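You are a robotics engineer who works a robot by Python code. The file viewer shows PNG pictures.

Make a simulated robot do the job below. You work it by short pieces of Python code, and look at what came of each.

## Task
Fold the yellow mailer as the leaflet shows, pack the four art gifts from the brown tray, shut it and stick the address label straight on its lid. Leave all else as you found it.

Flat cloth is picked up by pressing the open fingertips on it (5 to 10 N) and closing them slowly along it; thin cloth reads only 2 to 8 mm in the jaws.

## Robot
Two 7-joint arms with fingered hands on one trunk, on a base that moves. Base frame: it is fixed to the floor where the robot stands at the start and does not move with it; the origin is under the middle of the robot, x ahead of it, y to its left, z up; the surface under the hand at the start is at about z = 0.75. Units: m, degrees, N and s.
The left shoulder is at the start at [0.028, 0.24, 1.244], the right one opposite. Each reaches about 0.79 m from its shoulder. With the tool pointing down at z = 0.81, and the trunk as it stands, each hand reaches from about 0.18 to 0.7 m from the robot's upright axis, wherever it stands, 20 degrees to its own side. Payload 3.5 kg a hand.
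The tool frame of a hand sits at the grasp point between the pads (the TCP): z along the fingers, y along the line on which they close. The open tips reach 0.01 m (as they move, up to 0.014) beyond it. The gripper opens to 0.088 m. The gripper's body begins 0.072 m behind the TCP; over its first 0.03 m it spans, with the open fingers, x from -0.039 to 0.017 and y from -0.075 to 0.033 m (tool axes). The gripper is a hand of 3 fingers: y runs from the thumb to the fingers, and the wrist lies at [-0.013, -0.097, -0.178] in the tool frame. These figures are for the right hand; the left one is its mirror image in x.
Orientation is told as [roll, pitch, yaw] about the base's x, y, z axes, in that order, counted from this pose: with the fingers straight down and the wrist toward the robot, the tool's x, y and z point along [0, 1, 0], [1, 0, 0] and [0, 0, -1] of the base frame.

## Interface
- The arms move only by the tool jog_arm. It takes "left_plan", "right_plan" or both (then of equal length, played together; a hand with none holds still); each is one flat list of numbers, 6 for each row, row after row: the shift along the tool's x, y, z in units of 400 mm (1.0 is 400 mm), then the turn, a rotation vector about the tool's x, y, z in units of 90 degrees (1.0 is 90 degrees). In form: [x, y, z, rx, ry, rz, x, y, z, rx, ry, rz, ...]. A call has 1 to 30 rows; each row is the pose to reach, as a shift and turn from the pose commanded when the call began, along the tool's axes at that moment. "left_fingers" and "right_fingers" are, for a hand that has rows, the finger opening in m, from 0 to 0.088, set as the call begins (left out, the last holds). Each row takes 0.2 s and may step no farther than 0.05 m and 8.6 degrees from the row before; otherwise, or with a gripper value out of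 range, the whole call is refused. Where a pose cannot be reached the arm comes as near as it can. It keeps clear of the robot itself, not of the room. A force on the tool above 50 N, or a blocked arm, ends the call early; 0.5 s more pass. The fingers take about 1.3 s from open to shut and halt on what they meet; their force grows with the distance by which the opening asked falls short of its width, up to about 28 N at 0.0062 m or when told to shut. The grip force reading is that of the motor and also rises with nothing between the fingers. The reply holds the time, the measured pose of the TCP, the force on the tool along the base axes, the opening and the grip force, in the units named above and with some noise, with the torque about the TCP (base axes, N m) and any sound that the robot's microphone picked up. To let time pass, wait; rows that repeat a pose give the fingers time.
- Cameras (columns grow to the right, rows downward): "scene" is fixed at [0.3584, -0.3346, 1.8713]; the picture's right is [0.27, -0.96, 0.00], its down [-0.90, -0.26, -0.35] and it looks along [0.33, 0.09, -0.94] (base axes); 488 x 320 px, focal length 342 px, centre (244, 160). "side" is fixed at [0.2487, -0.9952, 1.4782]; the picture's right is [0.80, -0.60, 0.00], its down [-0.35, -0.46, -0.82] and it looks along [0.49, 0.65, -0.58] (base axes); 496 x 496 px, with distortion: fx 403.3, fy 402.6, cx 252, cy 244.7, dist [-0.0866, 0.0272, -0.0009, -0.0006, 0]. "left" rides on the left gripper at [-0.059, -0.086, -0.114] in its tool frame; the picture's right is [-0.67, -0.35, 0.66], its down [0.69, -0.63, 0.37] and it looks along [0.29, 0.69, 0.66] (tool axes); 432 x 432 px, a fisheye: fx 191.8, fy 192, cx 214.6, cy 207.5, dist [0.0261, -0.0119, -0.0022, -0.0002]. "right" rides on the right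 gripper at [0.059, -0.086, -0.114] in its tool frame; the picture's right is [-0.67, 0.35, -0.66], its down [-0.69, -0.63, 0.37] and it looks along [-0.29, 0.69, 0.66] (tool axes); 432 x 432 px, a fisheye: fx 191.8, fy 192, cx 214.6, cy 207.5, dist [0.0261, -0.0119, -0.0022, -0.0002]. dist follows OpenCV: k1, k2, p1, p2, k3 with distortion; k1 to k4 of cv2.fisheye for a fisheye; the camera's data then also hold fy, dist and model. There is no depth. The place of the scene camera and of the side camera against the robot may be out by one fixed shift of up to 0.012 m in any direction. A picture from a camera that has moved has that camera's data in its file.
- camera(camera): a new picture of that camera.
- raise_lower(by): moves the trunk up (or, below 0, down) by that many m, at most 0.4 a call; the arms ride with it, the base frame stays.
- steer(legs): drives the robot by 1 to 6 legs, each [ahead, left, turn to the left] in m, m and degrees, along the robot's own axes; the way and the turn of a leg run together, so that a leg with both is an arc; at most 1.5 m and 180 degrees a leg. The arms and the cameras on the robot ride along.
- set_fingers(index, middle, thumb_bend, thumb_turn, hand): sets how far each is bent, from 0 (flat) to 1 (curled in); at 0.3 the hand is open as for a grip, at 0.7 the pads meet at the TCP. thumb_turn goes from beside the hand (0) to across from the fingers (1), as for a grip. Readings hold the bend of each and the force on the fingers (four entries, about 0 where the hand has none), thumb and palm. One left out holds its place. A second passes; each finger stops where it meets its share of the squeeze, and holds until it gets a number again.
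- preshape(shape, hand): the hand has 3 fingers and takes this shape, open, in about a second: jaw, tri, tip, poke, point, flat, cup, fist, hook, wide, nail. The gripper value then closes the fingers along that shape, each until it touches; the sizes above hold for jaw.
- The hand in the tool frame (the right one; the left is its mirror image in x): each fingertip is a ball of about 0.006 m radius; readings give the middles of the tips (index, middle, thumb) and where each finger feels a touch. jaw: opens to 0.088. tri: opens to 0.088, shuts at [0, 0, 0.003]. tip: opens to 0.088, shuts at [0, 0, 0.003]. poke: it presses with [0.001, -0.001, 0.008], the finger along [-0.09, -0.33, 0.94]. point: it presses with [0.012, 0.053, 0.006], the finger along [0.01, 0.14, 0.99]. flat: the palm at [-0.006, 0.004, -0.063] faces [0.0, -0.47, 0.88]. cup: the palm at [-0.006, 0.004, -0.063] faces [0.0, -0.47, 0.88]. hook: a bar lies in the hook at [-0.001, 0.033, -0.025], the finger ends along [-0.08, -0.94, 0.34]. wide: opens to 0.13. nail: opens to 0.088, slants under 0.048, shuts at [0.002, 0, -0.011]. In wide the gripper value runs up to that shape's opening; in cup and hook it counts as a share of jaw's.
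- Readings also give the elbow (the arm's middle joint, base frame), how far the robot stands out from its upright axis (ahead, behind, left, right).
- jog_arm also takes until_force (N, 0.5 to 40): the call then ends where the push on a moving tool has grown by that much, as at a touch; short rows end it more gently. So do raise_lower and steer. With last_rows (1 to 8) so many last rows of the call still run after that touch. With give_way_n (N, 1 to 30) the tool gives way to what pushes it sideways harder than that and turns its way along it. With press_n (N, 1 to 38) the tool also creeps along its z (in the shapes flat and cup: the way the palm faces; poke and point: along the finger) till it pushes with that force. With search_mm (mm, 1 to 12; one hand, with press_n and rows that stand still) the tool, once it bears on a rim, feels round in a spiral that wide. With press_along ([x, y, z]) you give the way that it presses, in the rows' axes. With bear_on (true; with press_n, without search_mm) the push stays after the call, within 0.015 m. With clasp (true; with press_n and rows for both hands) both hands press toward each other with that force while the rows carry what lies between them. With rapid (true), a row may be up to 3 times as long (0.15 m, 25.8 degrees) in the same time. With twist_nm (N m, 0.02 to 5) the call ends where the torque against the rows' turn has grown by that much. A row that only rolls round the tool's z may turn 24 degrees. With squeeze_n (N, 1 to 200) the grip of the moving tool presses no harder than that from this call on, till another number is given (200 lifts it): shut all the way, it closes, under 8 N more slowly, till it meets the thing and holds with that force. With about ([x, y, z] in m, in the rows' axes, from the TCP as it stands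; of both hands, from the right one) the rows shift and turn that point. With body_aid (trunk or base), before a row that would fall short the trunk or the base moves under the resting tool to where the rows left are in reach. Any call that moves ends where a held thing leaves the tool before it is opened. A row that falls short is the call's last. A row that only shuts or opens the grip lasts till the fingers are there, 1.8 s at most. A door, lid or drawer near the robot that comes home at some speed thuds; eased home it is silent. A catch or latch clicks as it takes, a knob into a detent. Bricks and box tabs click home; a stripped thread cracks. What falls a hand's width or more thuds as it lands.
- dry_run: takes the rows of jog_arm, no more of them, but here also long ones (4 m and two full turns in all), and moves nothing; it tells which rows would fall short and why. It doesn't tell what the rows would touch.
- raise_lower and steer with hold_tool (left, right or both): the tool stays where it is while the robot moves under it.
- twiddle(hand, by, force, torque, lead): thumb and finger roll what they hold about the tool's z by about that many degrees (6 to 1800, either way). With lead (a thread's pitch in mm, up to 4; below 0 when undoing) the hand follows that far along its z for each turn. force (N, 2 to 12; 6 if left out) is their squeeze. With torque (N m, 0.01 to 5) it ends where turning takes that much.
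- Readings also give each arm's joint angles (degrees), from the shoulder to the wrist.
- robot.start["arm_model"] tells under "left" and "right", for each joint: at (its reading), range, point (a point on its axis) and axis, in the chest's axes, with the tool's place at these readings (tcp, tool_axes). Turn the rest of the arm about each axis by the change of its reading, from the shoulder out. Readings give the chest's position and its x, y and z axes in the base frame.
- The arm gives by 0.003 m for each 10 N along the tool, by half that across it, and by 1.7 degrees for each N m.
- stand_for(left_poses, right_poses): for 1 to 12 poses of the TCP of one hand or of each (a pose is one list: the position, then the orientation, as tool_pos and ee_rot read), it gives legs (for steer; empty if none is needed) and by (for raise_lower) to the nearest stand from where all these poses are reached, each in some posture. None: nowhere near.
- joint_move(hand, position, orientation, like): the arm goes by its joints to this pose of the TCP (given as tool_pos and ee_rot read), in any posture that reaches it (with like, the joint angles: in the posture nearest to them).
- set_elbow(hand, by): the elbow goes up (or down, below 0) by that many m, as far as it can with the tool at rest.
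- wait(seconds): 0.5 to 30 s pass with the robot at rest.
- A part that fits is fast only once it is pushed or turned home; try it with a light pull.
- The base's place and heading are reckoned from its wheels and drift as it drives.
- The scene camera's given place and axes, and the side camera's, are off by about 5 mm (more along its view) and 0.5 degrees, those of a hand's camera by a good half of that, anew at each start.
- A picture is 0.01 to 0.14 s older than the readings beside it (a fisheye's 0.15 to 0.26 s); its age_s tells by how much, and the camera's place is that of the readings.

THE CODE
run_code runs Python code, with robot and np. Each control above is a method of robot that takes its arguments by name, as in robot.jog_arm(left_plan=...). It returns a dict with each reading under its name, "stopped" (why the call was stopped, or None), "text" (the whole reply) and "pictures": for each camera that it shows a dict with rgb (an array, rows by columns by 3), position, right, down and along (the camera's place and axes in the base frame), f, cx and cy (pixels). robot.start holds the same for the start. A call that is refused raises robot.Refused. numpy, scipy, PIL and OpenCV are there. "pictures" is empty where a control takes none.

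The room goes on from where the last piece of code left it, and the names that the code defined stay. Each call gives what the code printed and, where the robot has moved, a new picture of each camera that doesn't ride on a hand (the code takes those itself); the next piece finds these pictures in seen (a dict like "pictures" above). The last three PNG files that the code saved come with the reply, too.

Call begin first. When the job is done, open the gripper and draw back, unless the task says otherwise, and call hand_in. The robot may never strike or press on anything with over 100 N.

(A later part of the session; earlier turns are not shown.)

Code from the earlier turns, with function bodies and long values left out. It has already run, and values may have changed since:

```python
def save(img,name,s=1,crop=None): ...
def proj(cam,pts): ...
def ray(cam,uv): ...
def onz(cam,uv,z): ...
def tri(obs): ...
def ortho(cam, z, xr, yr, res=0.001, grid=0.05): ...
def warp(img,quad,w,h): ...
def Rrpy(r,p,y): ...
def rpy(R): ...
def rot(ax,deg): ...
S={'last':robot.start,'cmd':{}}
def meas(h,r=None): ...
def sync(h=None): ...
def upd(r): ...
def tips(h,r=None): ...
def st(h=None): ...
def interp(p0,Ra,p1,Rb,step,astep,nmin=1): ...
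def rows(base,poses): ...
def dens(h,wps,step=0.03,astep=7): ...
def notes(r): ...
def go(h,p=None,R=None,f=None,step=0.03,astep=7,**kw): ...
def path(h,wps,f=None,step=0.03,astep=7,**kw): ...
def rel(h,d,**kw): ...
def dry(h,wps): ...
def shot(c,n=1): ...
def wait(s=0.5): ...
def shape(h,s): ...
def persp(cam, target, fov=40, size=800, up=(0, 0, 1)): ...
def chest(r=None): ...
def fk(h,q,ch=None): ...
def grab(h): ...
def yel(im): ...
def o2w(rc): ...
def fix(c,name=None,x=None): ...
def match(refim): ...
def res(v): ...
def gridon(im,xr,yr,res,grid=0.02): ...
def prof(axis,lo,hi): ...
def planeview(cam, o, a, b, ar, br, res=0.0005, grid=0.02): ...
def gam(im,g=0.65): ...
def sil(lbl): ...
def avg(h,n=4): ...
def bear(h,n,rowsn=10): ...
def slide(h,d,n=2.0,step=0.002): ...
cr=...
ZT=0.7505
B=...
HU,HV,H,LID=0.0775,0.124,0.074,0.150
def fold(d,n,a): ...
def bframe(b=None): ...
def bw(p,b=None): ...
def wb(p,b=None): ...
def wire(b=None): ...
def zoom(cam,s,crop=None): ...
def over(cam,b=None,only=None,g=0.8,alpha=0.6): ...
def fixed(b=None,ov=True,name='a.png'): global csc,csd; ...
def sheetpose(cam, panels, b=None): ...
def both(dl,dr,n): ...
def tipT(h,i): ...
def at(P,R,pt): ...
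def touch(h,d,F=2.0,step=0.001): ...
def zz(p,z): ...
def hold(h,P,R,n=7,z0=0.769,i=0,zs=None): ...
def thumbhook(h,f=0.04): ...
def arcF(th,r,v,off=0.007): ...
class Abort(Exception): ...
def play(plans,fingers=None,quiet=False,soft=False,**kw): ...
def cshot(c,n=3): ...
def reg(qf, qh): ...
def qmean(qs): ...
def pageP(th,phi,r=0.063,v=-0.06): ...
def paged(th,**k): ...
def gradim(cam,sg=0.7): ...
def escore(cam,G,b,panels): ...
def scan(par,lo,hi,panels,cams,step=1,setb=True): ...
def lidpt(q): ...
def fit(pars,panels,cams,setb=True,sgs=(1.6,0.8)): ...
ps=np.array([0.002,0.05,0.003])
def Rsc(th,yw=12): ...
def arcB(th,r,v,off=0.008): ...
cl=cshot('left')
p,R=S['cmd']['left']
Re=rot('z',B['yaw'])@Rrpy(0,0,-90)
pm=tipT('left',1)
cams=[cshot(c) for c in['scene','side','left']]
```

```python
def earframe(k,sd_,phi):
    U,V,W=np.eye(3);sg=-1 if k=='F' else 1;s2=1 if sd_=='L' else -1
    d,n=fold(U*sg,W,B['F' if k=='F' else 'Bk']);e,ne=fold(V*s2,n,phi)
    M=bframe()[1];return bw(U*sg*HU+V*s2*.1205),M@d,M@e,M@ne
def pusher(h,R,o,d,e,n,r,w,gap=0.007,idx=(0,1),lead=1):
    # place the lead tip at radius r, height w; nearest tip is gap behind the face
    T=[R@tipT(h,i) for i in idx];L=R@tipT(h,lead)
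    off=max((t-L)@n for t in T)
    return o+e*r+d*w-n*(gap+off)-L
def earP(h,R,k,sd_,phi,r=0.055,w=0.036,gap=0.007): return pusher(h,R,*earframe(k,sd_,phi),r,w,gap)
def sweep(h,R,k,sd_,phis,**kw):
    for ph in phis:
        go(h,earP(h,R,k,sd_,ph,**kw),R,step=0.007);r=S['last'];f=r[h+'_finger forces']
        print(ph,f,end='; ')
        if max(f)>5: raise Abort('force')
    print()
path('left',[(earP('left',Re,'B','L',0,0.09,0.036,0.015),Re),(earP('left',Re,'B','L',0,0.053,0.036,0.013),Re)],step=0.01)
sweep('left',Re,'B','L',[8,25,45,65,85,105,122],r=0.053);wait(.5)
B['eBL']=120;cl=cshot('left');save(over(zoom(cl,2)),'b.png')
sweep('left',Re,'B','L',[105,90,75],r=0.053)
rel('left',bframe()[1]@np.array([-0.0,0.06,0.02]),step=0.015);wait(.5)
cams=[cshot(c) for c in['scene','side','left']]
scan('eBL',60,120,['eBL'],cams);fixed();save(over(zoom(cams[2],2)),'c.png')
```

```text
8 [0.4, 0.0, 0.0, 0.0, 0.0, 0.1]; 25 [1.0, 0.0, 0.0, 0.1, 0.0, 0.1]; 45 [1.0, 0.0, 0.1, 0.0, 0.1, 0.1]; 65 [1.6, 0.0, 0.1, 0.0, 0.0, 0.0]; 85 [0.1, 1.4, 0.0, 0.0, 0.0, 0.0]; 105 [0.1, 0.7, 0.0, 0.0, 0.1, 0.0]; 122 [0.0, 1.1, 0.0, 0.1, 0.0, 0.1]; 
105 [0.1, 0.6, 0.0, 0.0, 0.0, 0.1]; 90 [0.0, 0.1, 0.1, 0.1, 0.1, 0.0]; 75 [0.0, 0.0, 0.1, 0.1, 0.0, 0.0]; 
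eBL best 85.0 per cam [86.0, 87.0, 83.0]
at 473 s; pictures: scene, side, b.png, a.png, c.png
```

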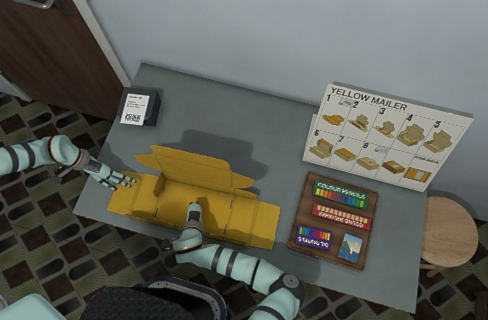

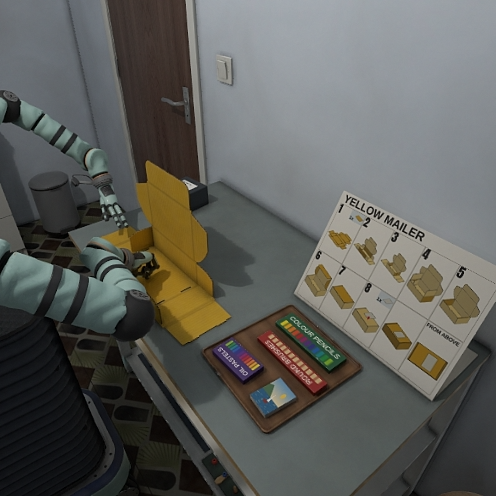

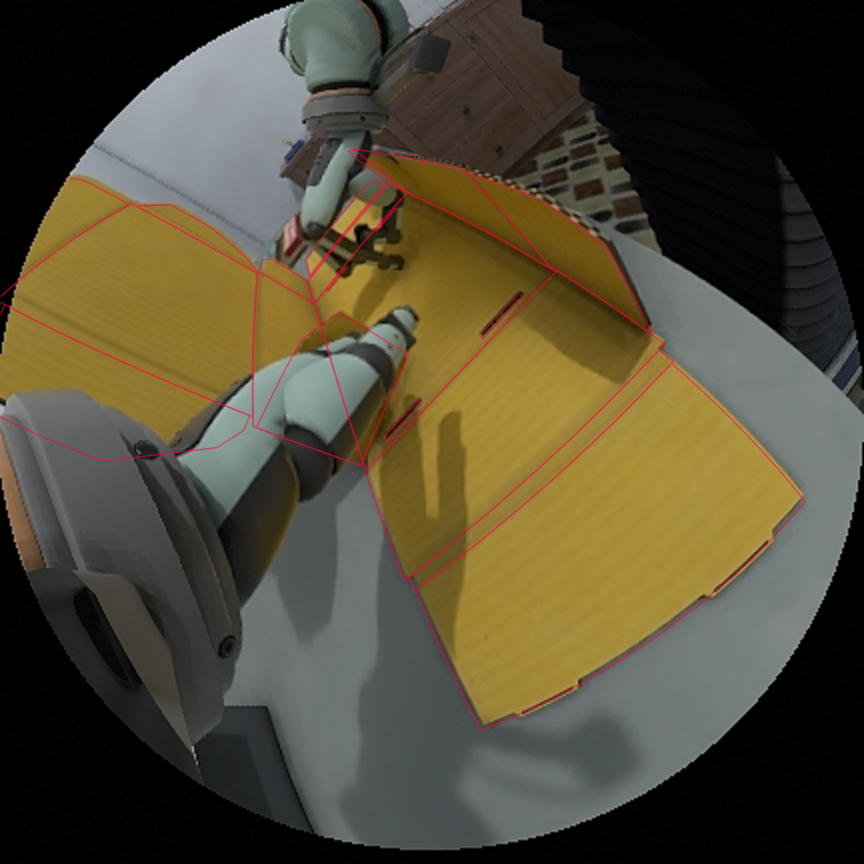

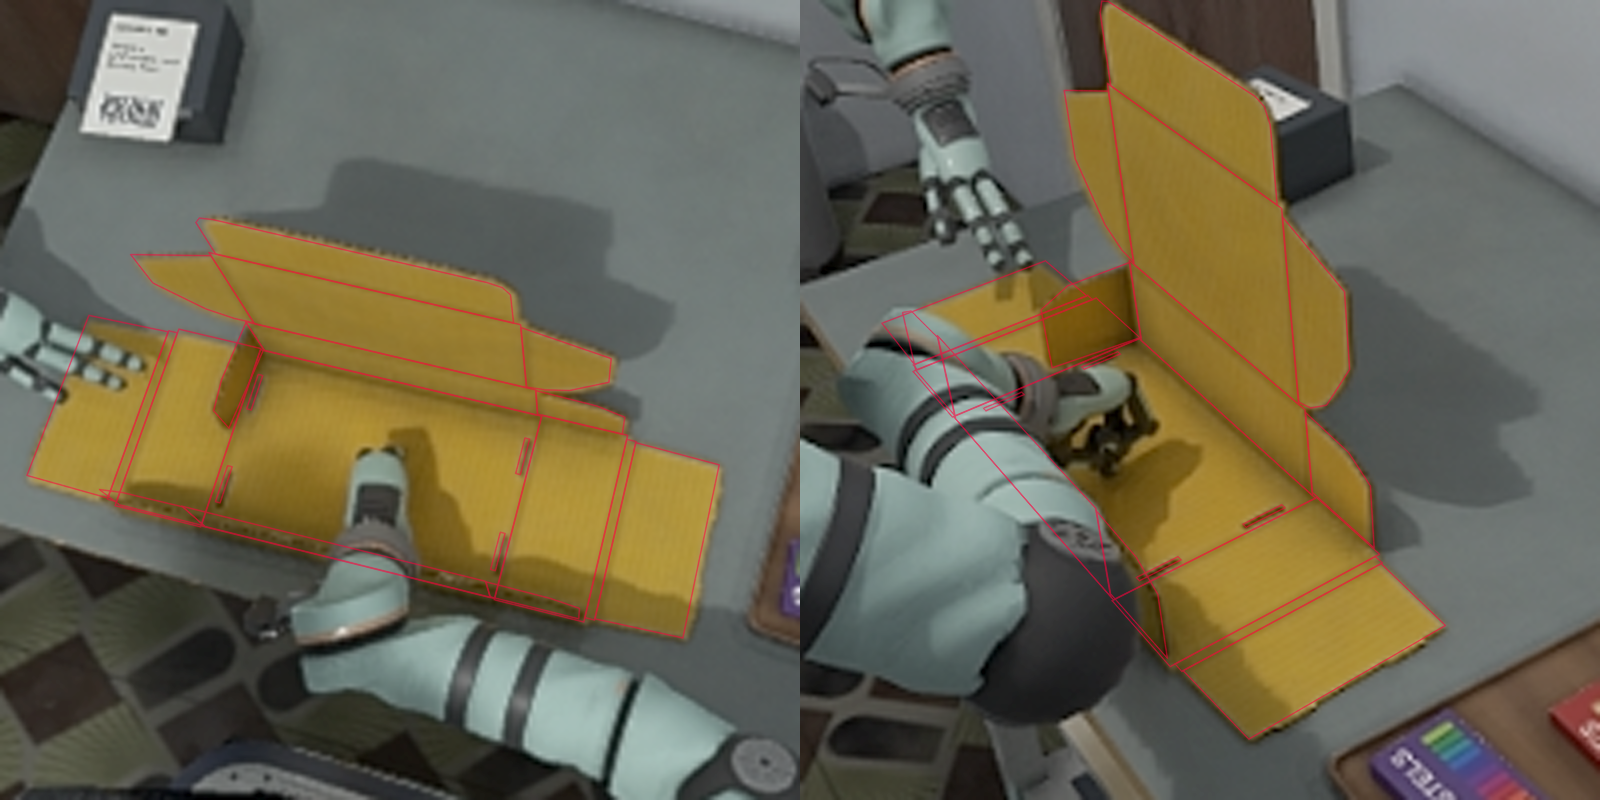

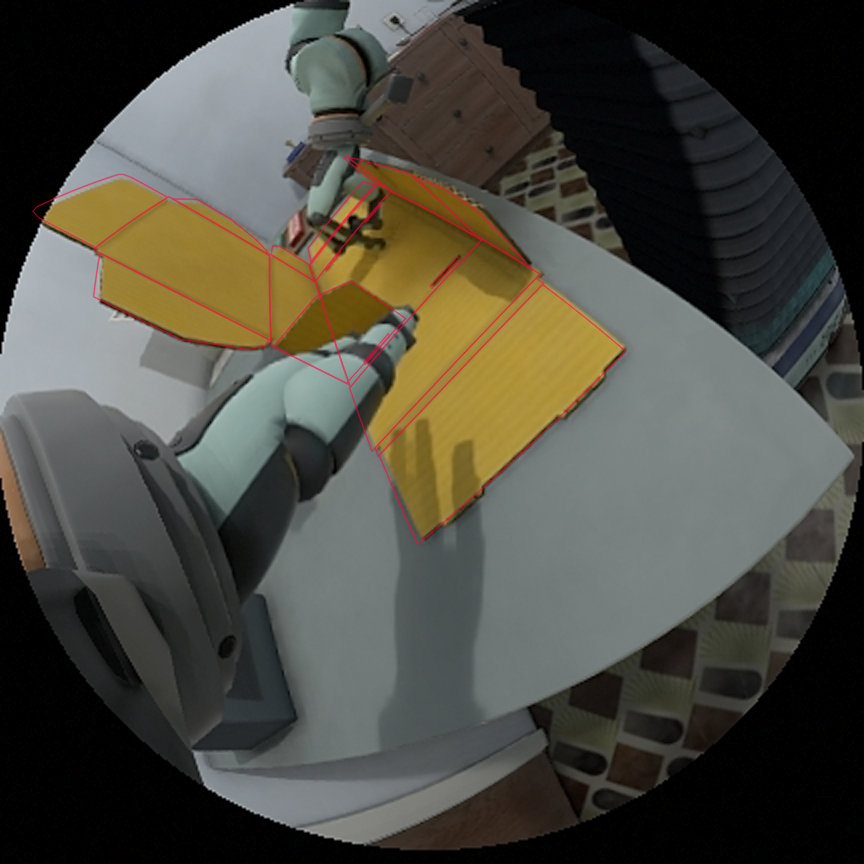

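```python
sweep('left',Re,'B','L',[80,105,120,127,110,90,75],r=0.053)
path('left',[(at(bw([0.0,0.235,0.05]),Re,pm),Re),(earP('left',Re,'F','L',0,0.105,0.04,0.015),Re),(earP('left',Re,'F','L',0,0.053,0.036,0.013),Re)],step=0.015)
sweep('left',Re,'F','L',[8,25,45,65,85,105,118,126],r=0.053);wait(.5)
B['eFL']=124;cl=cshot('left');save(over(zoom(cl,2)),'b.png')
sweep('left',Re,'F','L',[105,90,75],r=0.053)
go('left',at(bw([0.02,0.22,0.08]),Re,pm),step=0.015);wait(.5)
cams=[cshot(c) for c in['scene','side','left']]
scan('eBL',60,120,['eBL'],cams);scan('eFL',60,120,['eFL'],cams);scan('F',70,110,['F'],cams[2:]);fixed();save(over(zoom(cams[2],2)),'c.png')
```

```text
80 [0.0, 0.1, 0.1, 0.1, 0.0, 0.0]; 105 [0.1, 0.3, 0.0, 0.1, 0.1, 0.1]; 120 [0.1, 0.9, 0.0, 0.1, 0.1, 0.0]; 127 [0.0, 1.0, 0.0, 0.0, 0.0, 0.0]; 110 [0.1, 0.3, 0.0, 0.0, 0.0, 0.0]; 90 [0.0, 0.0, 0.0, 0.0, 0.0, 0.1]; 75 [0.0, 0.1, 0.0, 0.0, 0.0, 0.0]; 
8 [0.1, 0.8, 0.1, 0.0, 0.0, 0.1]; 25 [0.1, 1.3, 0.0, 0.0, 0.1, 0.1]; 45 [0.0, 1.2, 0.0, 0.1, 0.0, 0.0]; 65 [0.0, 0.9, 0.1, 0.1, 0.1, 0.0]; 85 [0.0, 0.7, 0.0, 0.0, 0.1, 0.0]; 105 [0.0, 0.7, 0.1, 0.0, 0.0, 0.0]; 118 [0.8, 0.1, 0.0, 0.1, 0.0, 0.1]; 126 [1.3, 0.1, 0.1, 0.0, 0.0, 0.0]; 
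105 [0.0, 0.3, 0.0, 0.0, 0.0, 0.0]; 90 [0.1, 0.1, 0.0, 0.1, 0.1, 0.0]; 75 [0.0, 0.1, 0.1, 0.0, 0.1, 0.1]; 
eBL best 92.0 per cam [92.0, 91.0, 96.0]
eFL best 92.0 per cam [83.0, 75.0, 94.0]
F best 84.0 per cam [84.0]
at 500 s; pictures: scene, side, b.png, a.png, c.png
```

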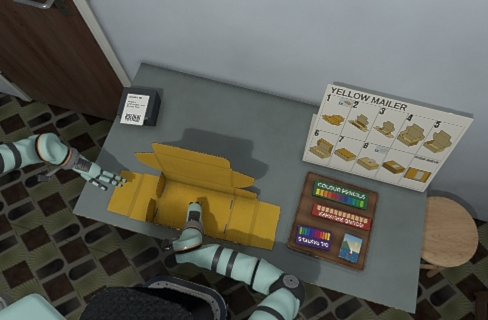

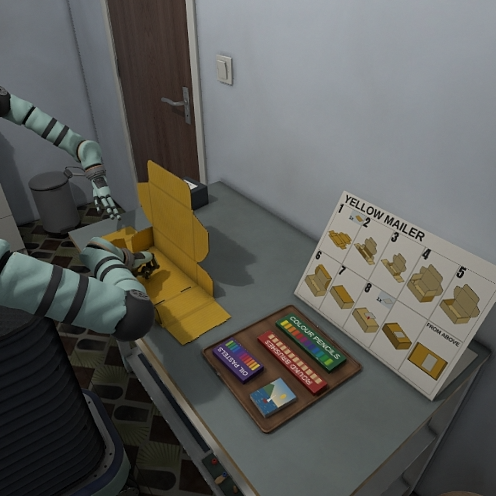

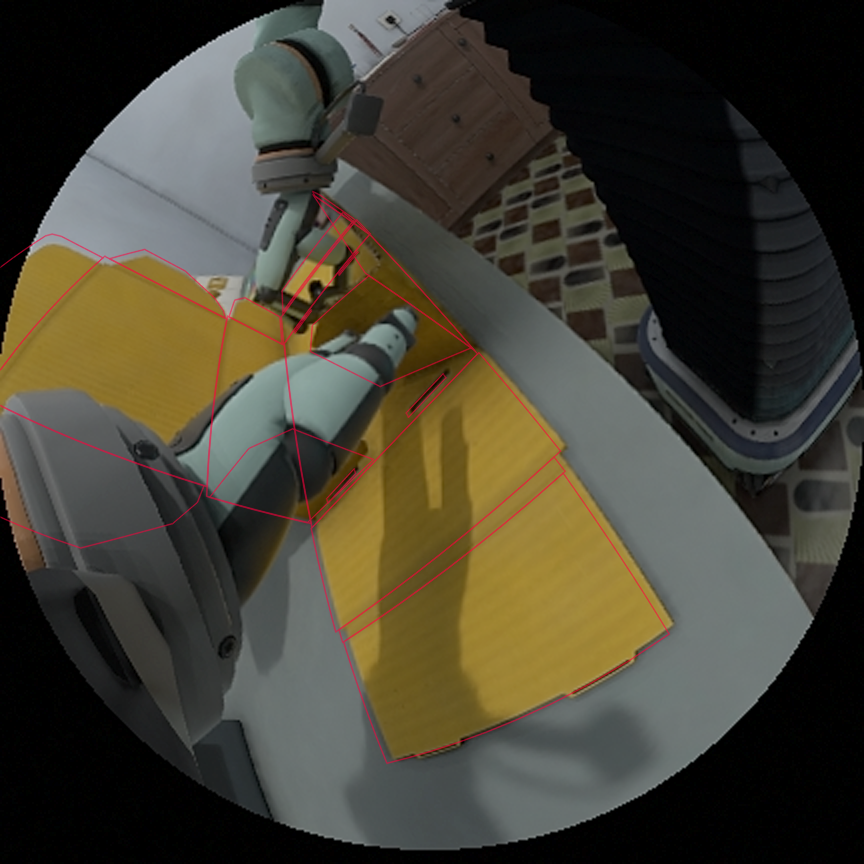

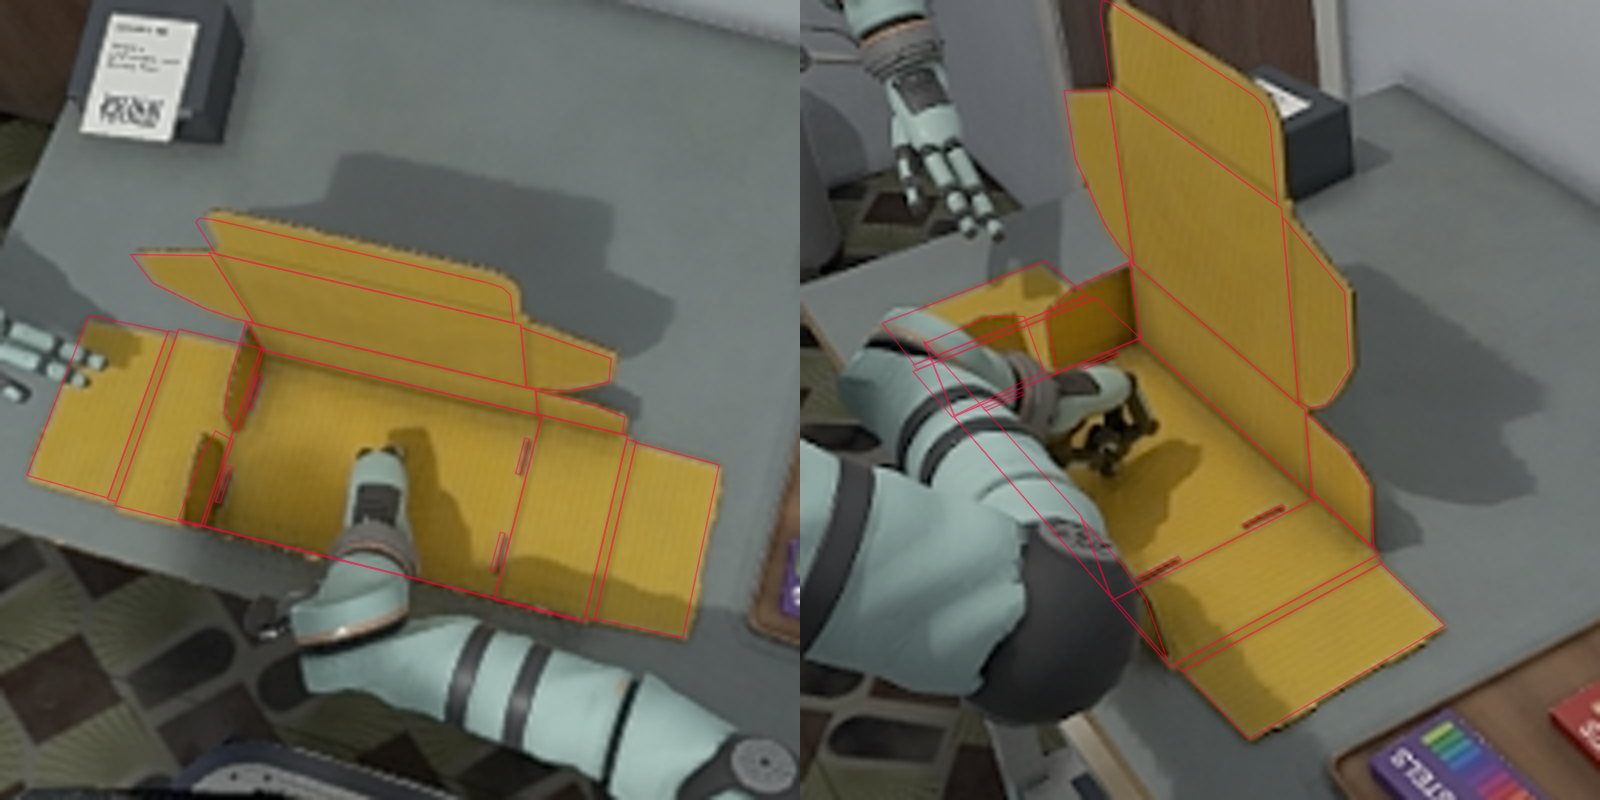

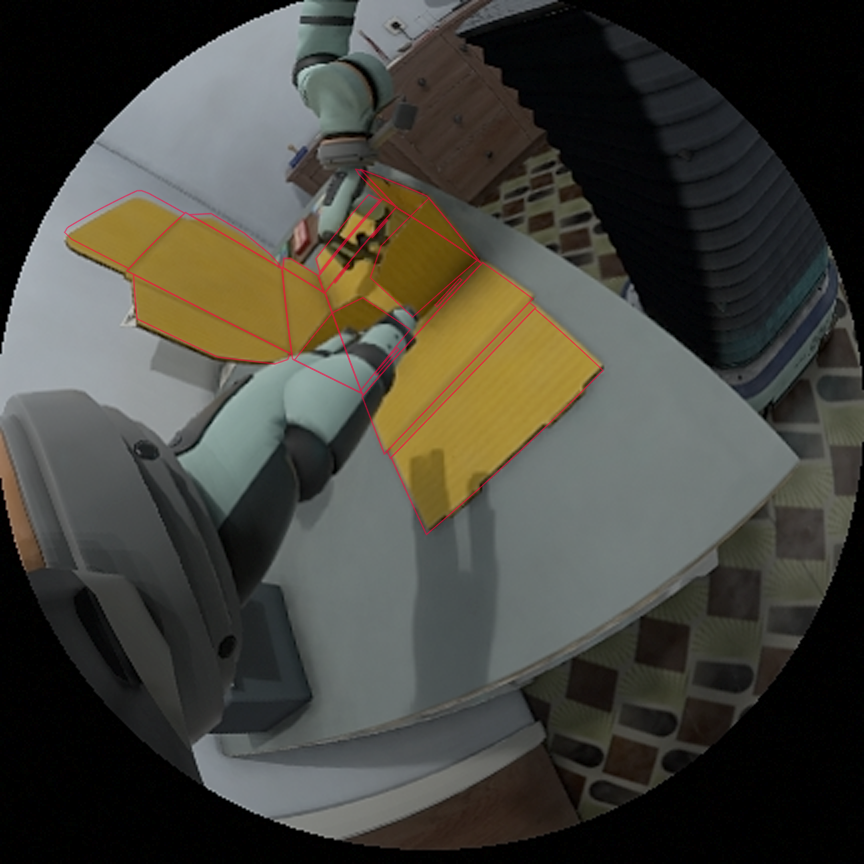

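```python
B.update(eFL=90,eBL=91,Bk=87.5,F=85)
sync('right');rel('right',[0,0,0.008],step=0.002);rel('right',[0.004,0,0.10],step=0.015)
Rer=rot('z',B['yaw'])@Rrpy(0,0,90)
go('right',bw([-0.02,-0.25,0.15]),rot('z',B['yaw'])@Rrpy(0,0,60),step=0.02)
shape('right','flat')
rel('left',[0,0,0.08]);shape('left','poke');wait(1)
Rhl=Rrpy(0,-12,-12+B['yaw']);pl=tipT('left',0)
go('left',at(bw([-0.03,0.16,0.16]),Rhl,pl),Rhl,step=0.02,astep=6);st();print(S['last']['left_elbow'],S['last']['right_elbow'])
wait(.5);fixed()
```

```text
L p [0.5203, 0.0484, 0.9126] rot [0.2, -12.1, -9.6] F [0.0, 0.2, 0.0] w 0.0001 ff [0.1, 0.1, 0.0, 0.0, 0.1, 0.0] q [110, 66, -121, 142, 41, -78, 140]
R p [0.5497, -0.3639, 0.8948] rot [0.0, 0.2, 62.6] F [0.1, 0.3, 0.2] w 0.0 ff [0.1, 0.0, 0.0, 0.0, 0.0, 0.1] q [64, 86, -68, 112, 120, -46, -20]
[0.3905, 0.311, 1.2431] [0.2881, -0.6151, 1.1587]
at 515 s; pictures: scene, side, a.png
```

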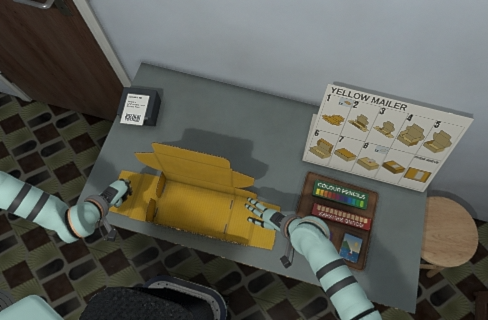

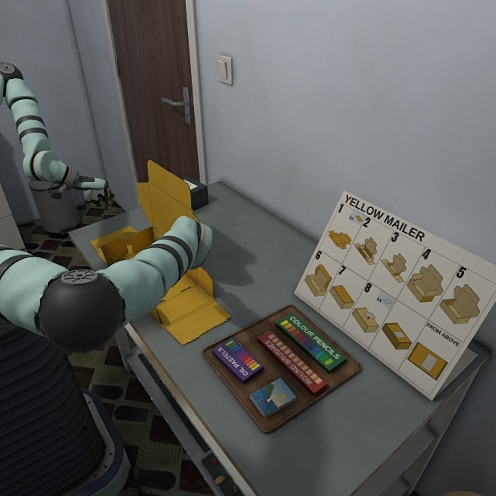

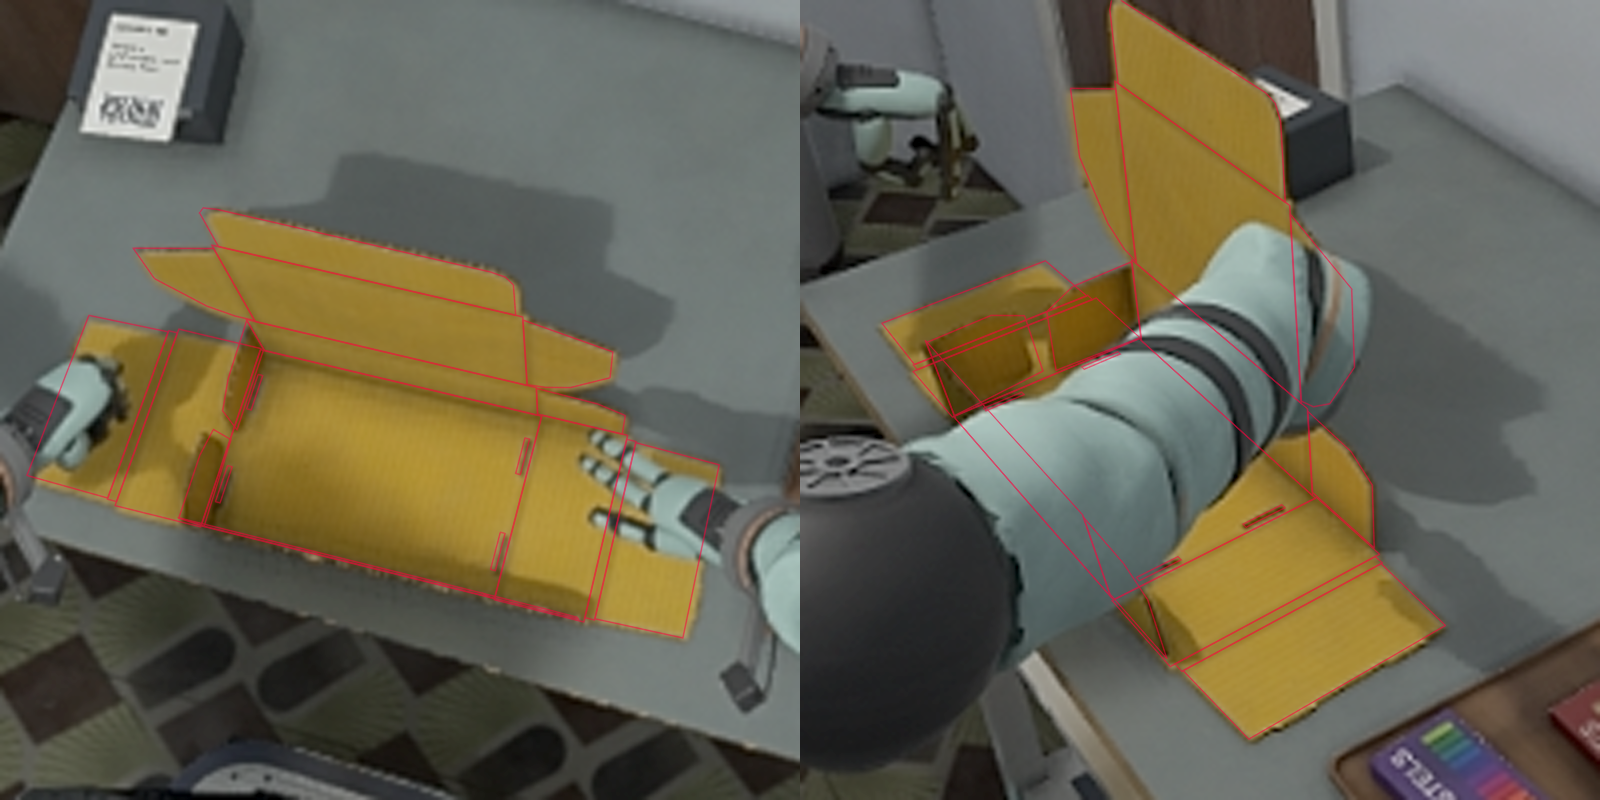

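```python
def elbow(h,z):
    r=upd(robot.set_elbow(hand=h,by=float(z-S['last'][h+'_elbow'][2])));notes(r);print(h,'elbow',r[h+'_elbow'],np.round(r[h+'_joint angles']))
elbow('left',1.03)
def holdbox(h,u,v,n=12,R=None,ztop=0.16):
    R=R if R is not None else Rrpy(0,-12,(-12 if h=='left' else 12)+B['yaw']);pt=tipT(h,0);P_=bw([u,v,0])
    path(h,[(at(zz(P_,ZT+ztop),R,pt),R),(at(zz(P_,0.768),R,pt),R)],step=0.015);touch(h,[0,0,-0.014]);bear(h,n,12)
    print('hold',h,np.round(wb(tips(h)[0]),4),S['last'][h+'_force'],S['last'][h+'_finger forces'])
holdbox('left',-0.005,0.015,10)
pmr=tipT('right',1);print(S['last']['right_fingertips'])
path('right',[(at(bw([0.06,-0.25,0.11]),Rer,pmr),Rer),(earP('right',Rer,'B','R',0,0.10,0.04,0.015),Rer),(earP('right',Rer,'B','R',0,0.053,0.036,0.013),Rer)],step=0.012)
wait(.5);st();fixed();cr=cshot('right');save(over(zoom(cr,2)),'b.png')
```

```text
left elbow [0.3251, 0.3613, 1.0307] [  47.   61.  -49.  142.   54. -101.  103.]
  >> stopped in row 9 (left hand): touch
hold left [-0.0049  0.0135  0.0085] [-2.5, 1.2, 11.2] [11.0, 0.0, 0.0, 0.2, 0.1, 0.1]
[[0.0103, 0.0811, -0.0214], [-0.0088, 0.0895, -0.0163], [0.0349, 0.0473, -0.0396]]
  >> right hand out of reach, approached as far as the arm can: row 19 (row 19: the arm is stretched; short by 0.003 m and 0.0 degrees) | 
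  SHORT right [ 0.0016 -0.0521 -0.0008] 0.3
Traceback (most recent call last):
  File "code51", line 11, in <module>
    path('right',[(at(bw([0.06,-0.25,0.11]),Rer,pmr),Rer),(earP('right',Rer,'B','R',0,0.10,0.04,0.015),Rer),(earP('right',Rer,'B','R',0,0.053,0.036,0.013),Rer)],step=0.012)
    ~~~~^^^^^^^^^^^^^^^^^^^^^^^^^^^^^^^^^^^^^^^^^^^^^^^^^^^^^^^^^^^^^^^^^^^^^^^^^^^^^^^^^^^^^^^^^^^^^^^^^^^^^^^^^^^^^^^^^^^^^^^^^^^^^^^^^^^^^^^^^^^^^^^^^^^^^^^^^^^^^^^^^^^^
  File "code4", line 69, in path
    return play({h:dens(h,wps,step,astep)},None if f is None else {h:f},**kw)
  File "code25", line 18, in play
    if 'SHORT' in t or 'out of reach' in t: raise Abort('short')
                                            ^^^^^^^^^^^^^^^^^^^^
Abort: short
at 531 s; pictures: scene, side
```

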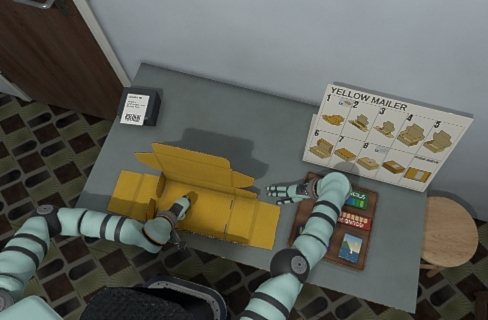

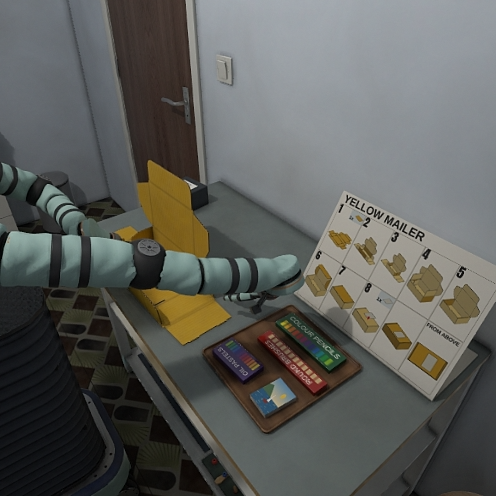

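```python
Rer=rot('z',B['yaw'])@Rrpy(0,0,74)
path('right',[(earP('right',Rer,'B','R',0,0.10,0.04,0.018),Rer),(earP('right',Rer,'B','R',0,0.053,0.036,0.016),Rer)],step=0.01);st('right')
sweep('right',Rer,'B','R',[8,25,45],r=0.053)
Rer=rot('z',B['yaw'])@Rrpy(0,0,88)
sweep('right',Rer,'B','R',[65,85,105,120,126],r=0.053);wait(.5)
B['eBR']=124;cr=cshot('right');save(over(zoom(cr,2)),'b.png')
sweep('right',Rer,'B','R',[105,90,75],r=0.053)
go('right',at(bw([0.0,-0.225,0.06]),Rer,pmr),step=0.015);wait(.5)
cams=[cshot(c) for c in['scene','left','right']]
scan('eBR',60,120,['eBR'],cams);fixed();save(over(zoom(cams[2],2)),'c.png')
```

```text
R p [0.6539, -0.3609, 0.7711] rot [-0.2, -0.1, 77.0] F [0.4, 0.3, 0.3] w 0.0 ff [0.0, 0.0, 0.1, 0.0, 0.0, 0.1] q [56, 52, -54, 64, 127, -69, -52]
8 [0.6, 0.1, 0.0, 0.0, 0.0, 0.1]; 25 [1.2, 0.1, 0.0, 0.0, 0.1, 0.0]; 45 [1.0, 0.0, 0.0, 0.0, 0.0, 0.0]; 
65 [0.2, 0.9, 0.0, 0.1, 0.0, 0.1]; 85 [0.0, 0.9, 0.1, 0.0, 0.0, 0.1]; 105 [0.0, 0.9, 0.1, 0.1, 0.0, 0.0]; 120 [0.0, 1.1, 0.0, 0.0, 0.0, 0.0]; 126 [0.0, 1.1, 0.0, 0.1, 0.0, 0.0]; 
105 [0.1, 0.5, 0.1, 0.0, 0.0, 0.1]; 90 [0.0, 0.1, 0.0, 0.0, 0.0, 0.1]; 75 [0.1, 0.0, 0.0, 0.0, 0.1, 0.1]; 
eBR best 91.0 per cam [94.0, 91.0, 62.0]
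at 550 s; pictures: scene, side, b.png, a.png, c.png
```

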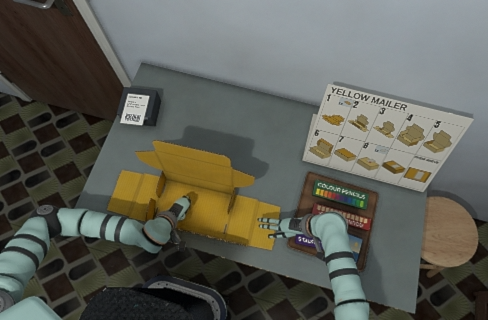

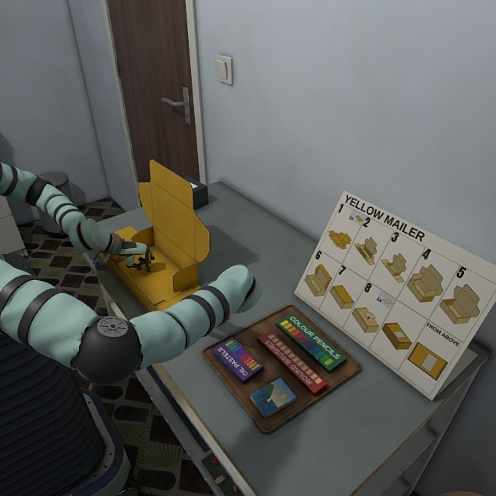

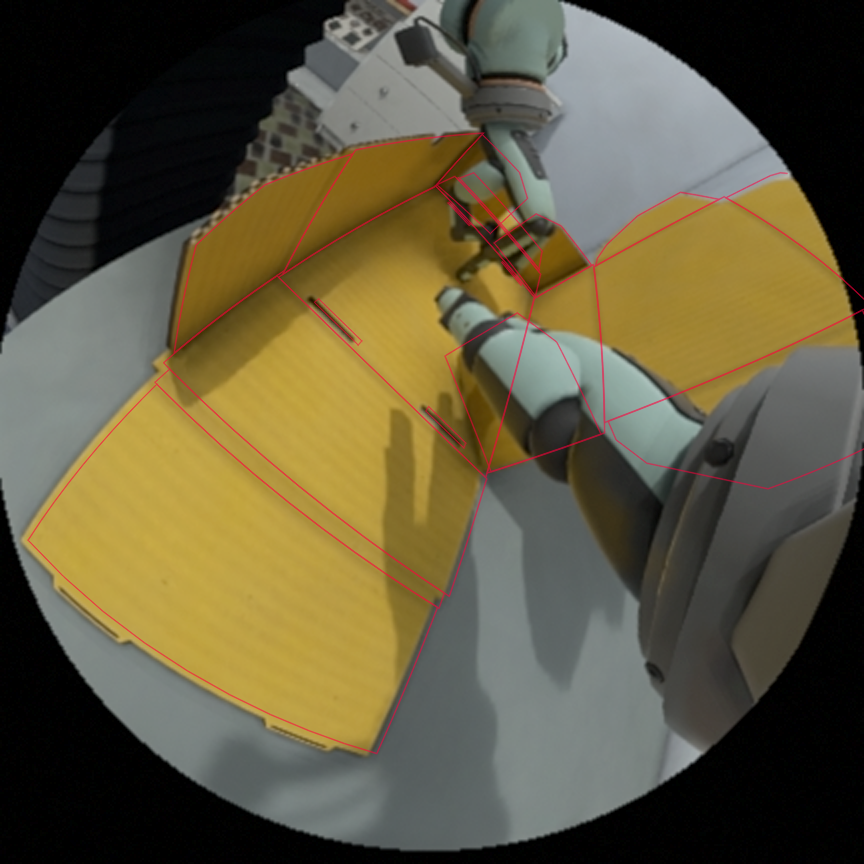

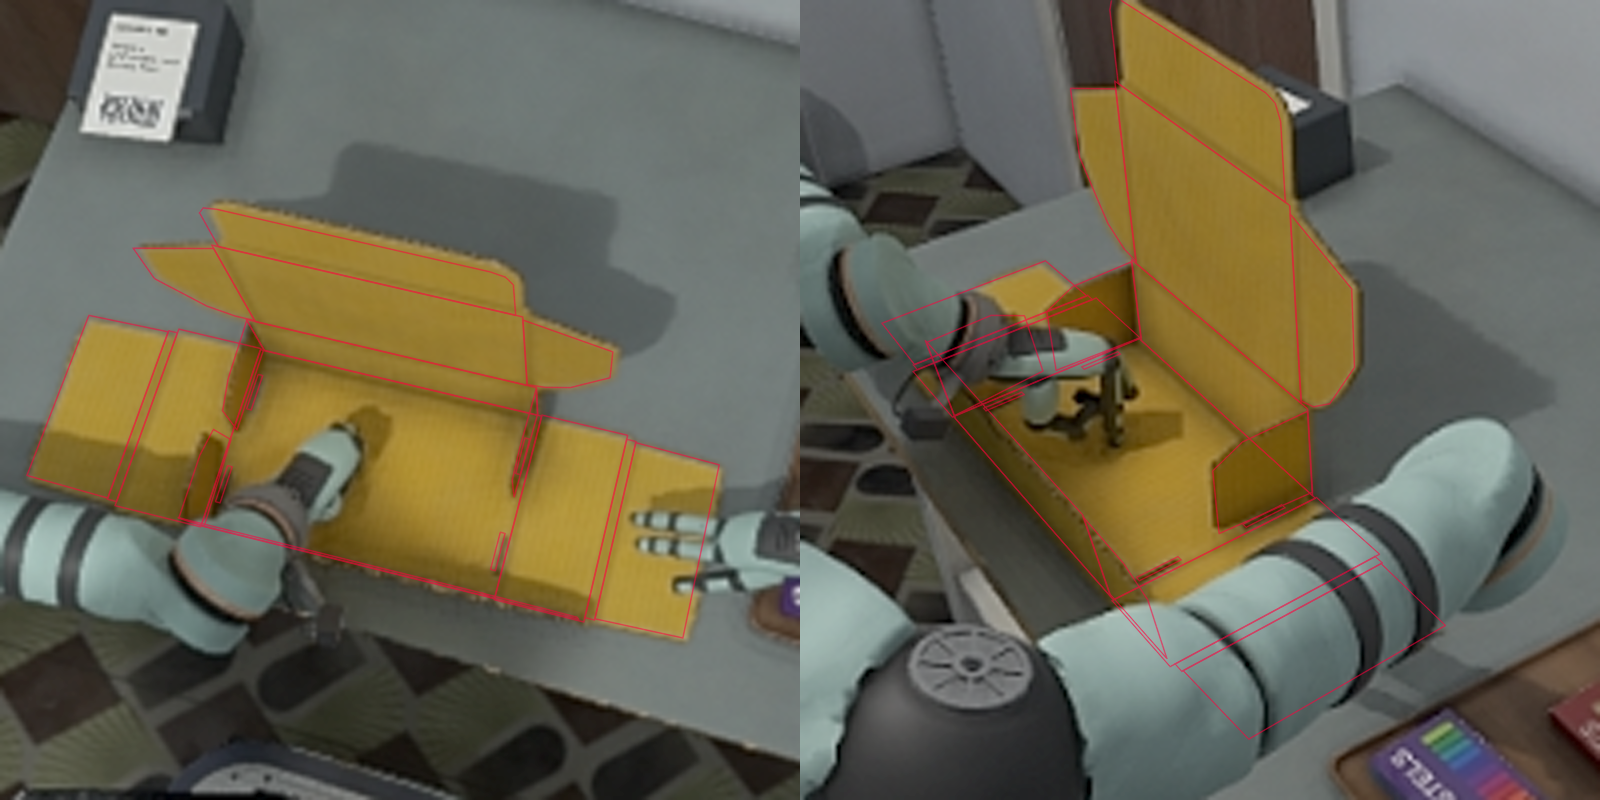

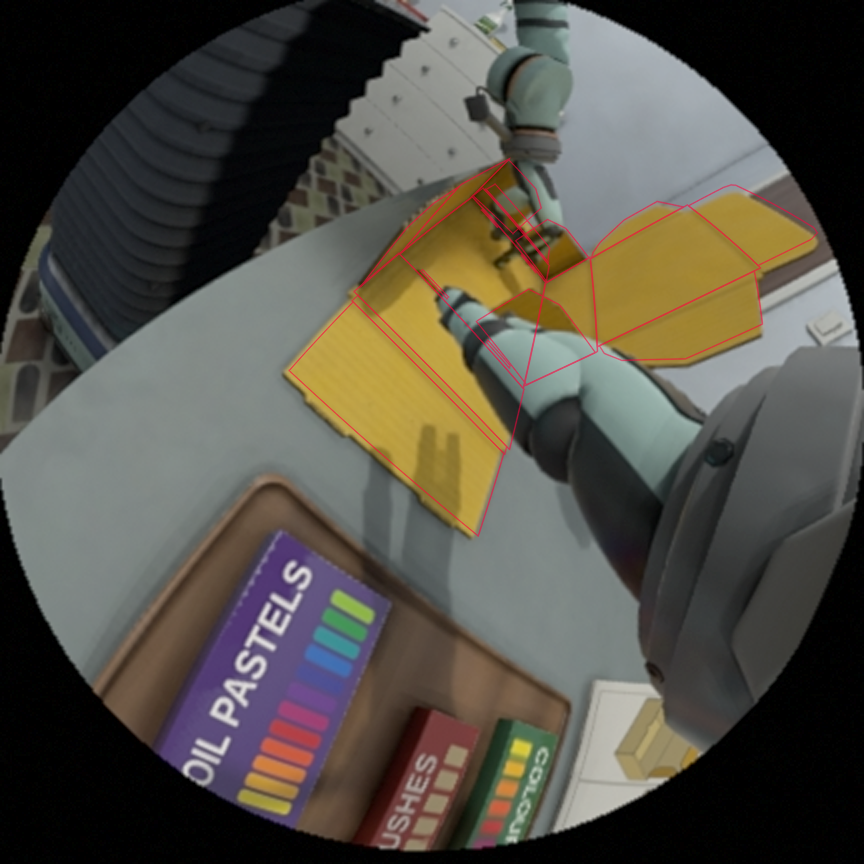

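```python
B['Bk']=86.5
path('right',[(earP('right',Rer,'F','R',0,0.105,0.04,0.015),Rer),(earP('right',Rer,'F','R',0,0.053,0.036,0.013),Rer)],step=0.012)
sweep('right',Rer,'F','R',[8,25,45,65,85,105,118,125],r=0.053);wait(.5)
sweep('right',Rer,'F','R',[105,90,75],r=0.053)
go('right',at(bw([0.03,-0.21,0.09]),Rer,pmr),step=0.015);wait(.5)
cams=[cshot(c) for c in['scene','left','right']]
scan('eFR',60,120,['eFR'],cams);scan('F',70,110,['F'],cams);fixed();save(over(zoom(cams[2],2)),'c.png');save(over(zoom(cams[1],2)),'b.png')
```

```text
8 [0.0, 0.8, 0.1, 0.0, 0.0, 0.1]; 25 [0.1, 1.6, 0.1, 0.0, 0.0, 0.1]; 45 [0.0, 1.3, 0.0, 0.1, 0.0, 0.0]; 65 [0.0, 0.9, 0.0, 0.0, 0.0, 0.1]; 85 [0.1, 1.0, 0.0, 0.0, 0.1, 0.0]; 105 [1.1, 0.3, 0.0, 0.0, 0.0, 0.1]; 118 [1.6, 0.1, 0.0, 0.0, 0.1, 0.0]; 125 [1.5, 0.0, 0.0, 0.0, 0.1, 0.0]; 
105 [0.4, 0.0, 0.1, 0.0, 0.1, 0.0]; 90 [0.0, 0.2, 0.1, 0.0, 0.0, 0.0]; 75 [0.1, 0.1, 0.1, 0.0, 0.0, 0.1]; 
eFR best 93.0 per cam [79.0, 93.0, 96.0]
F best 82.0 per cam [83.0, 82.0, 80.0]
at 567 s; pictures: scene, side, a.png, c.png, b.png
```

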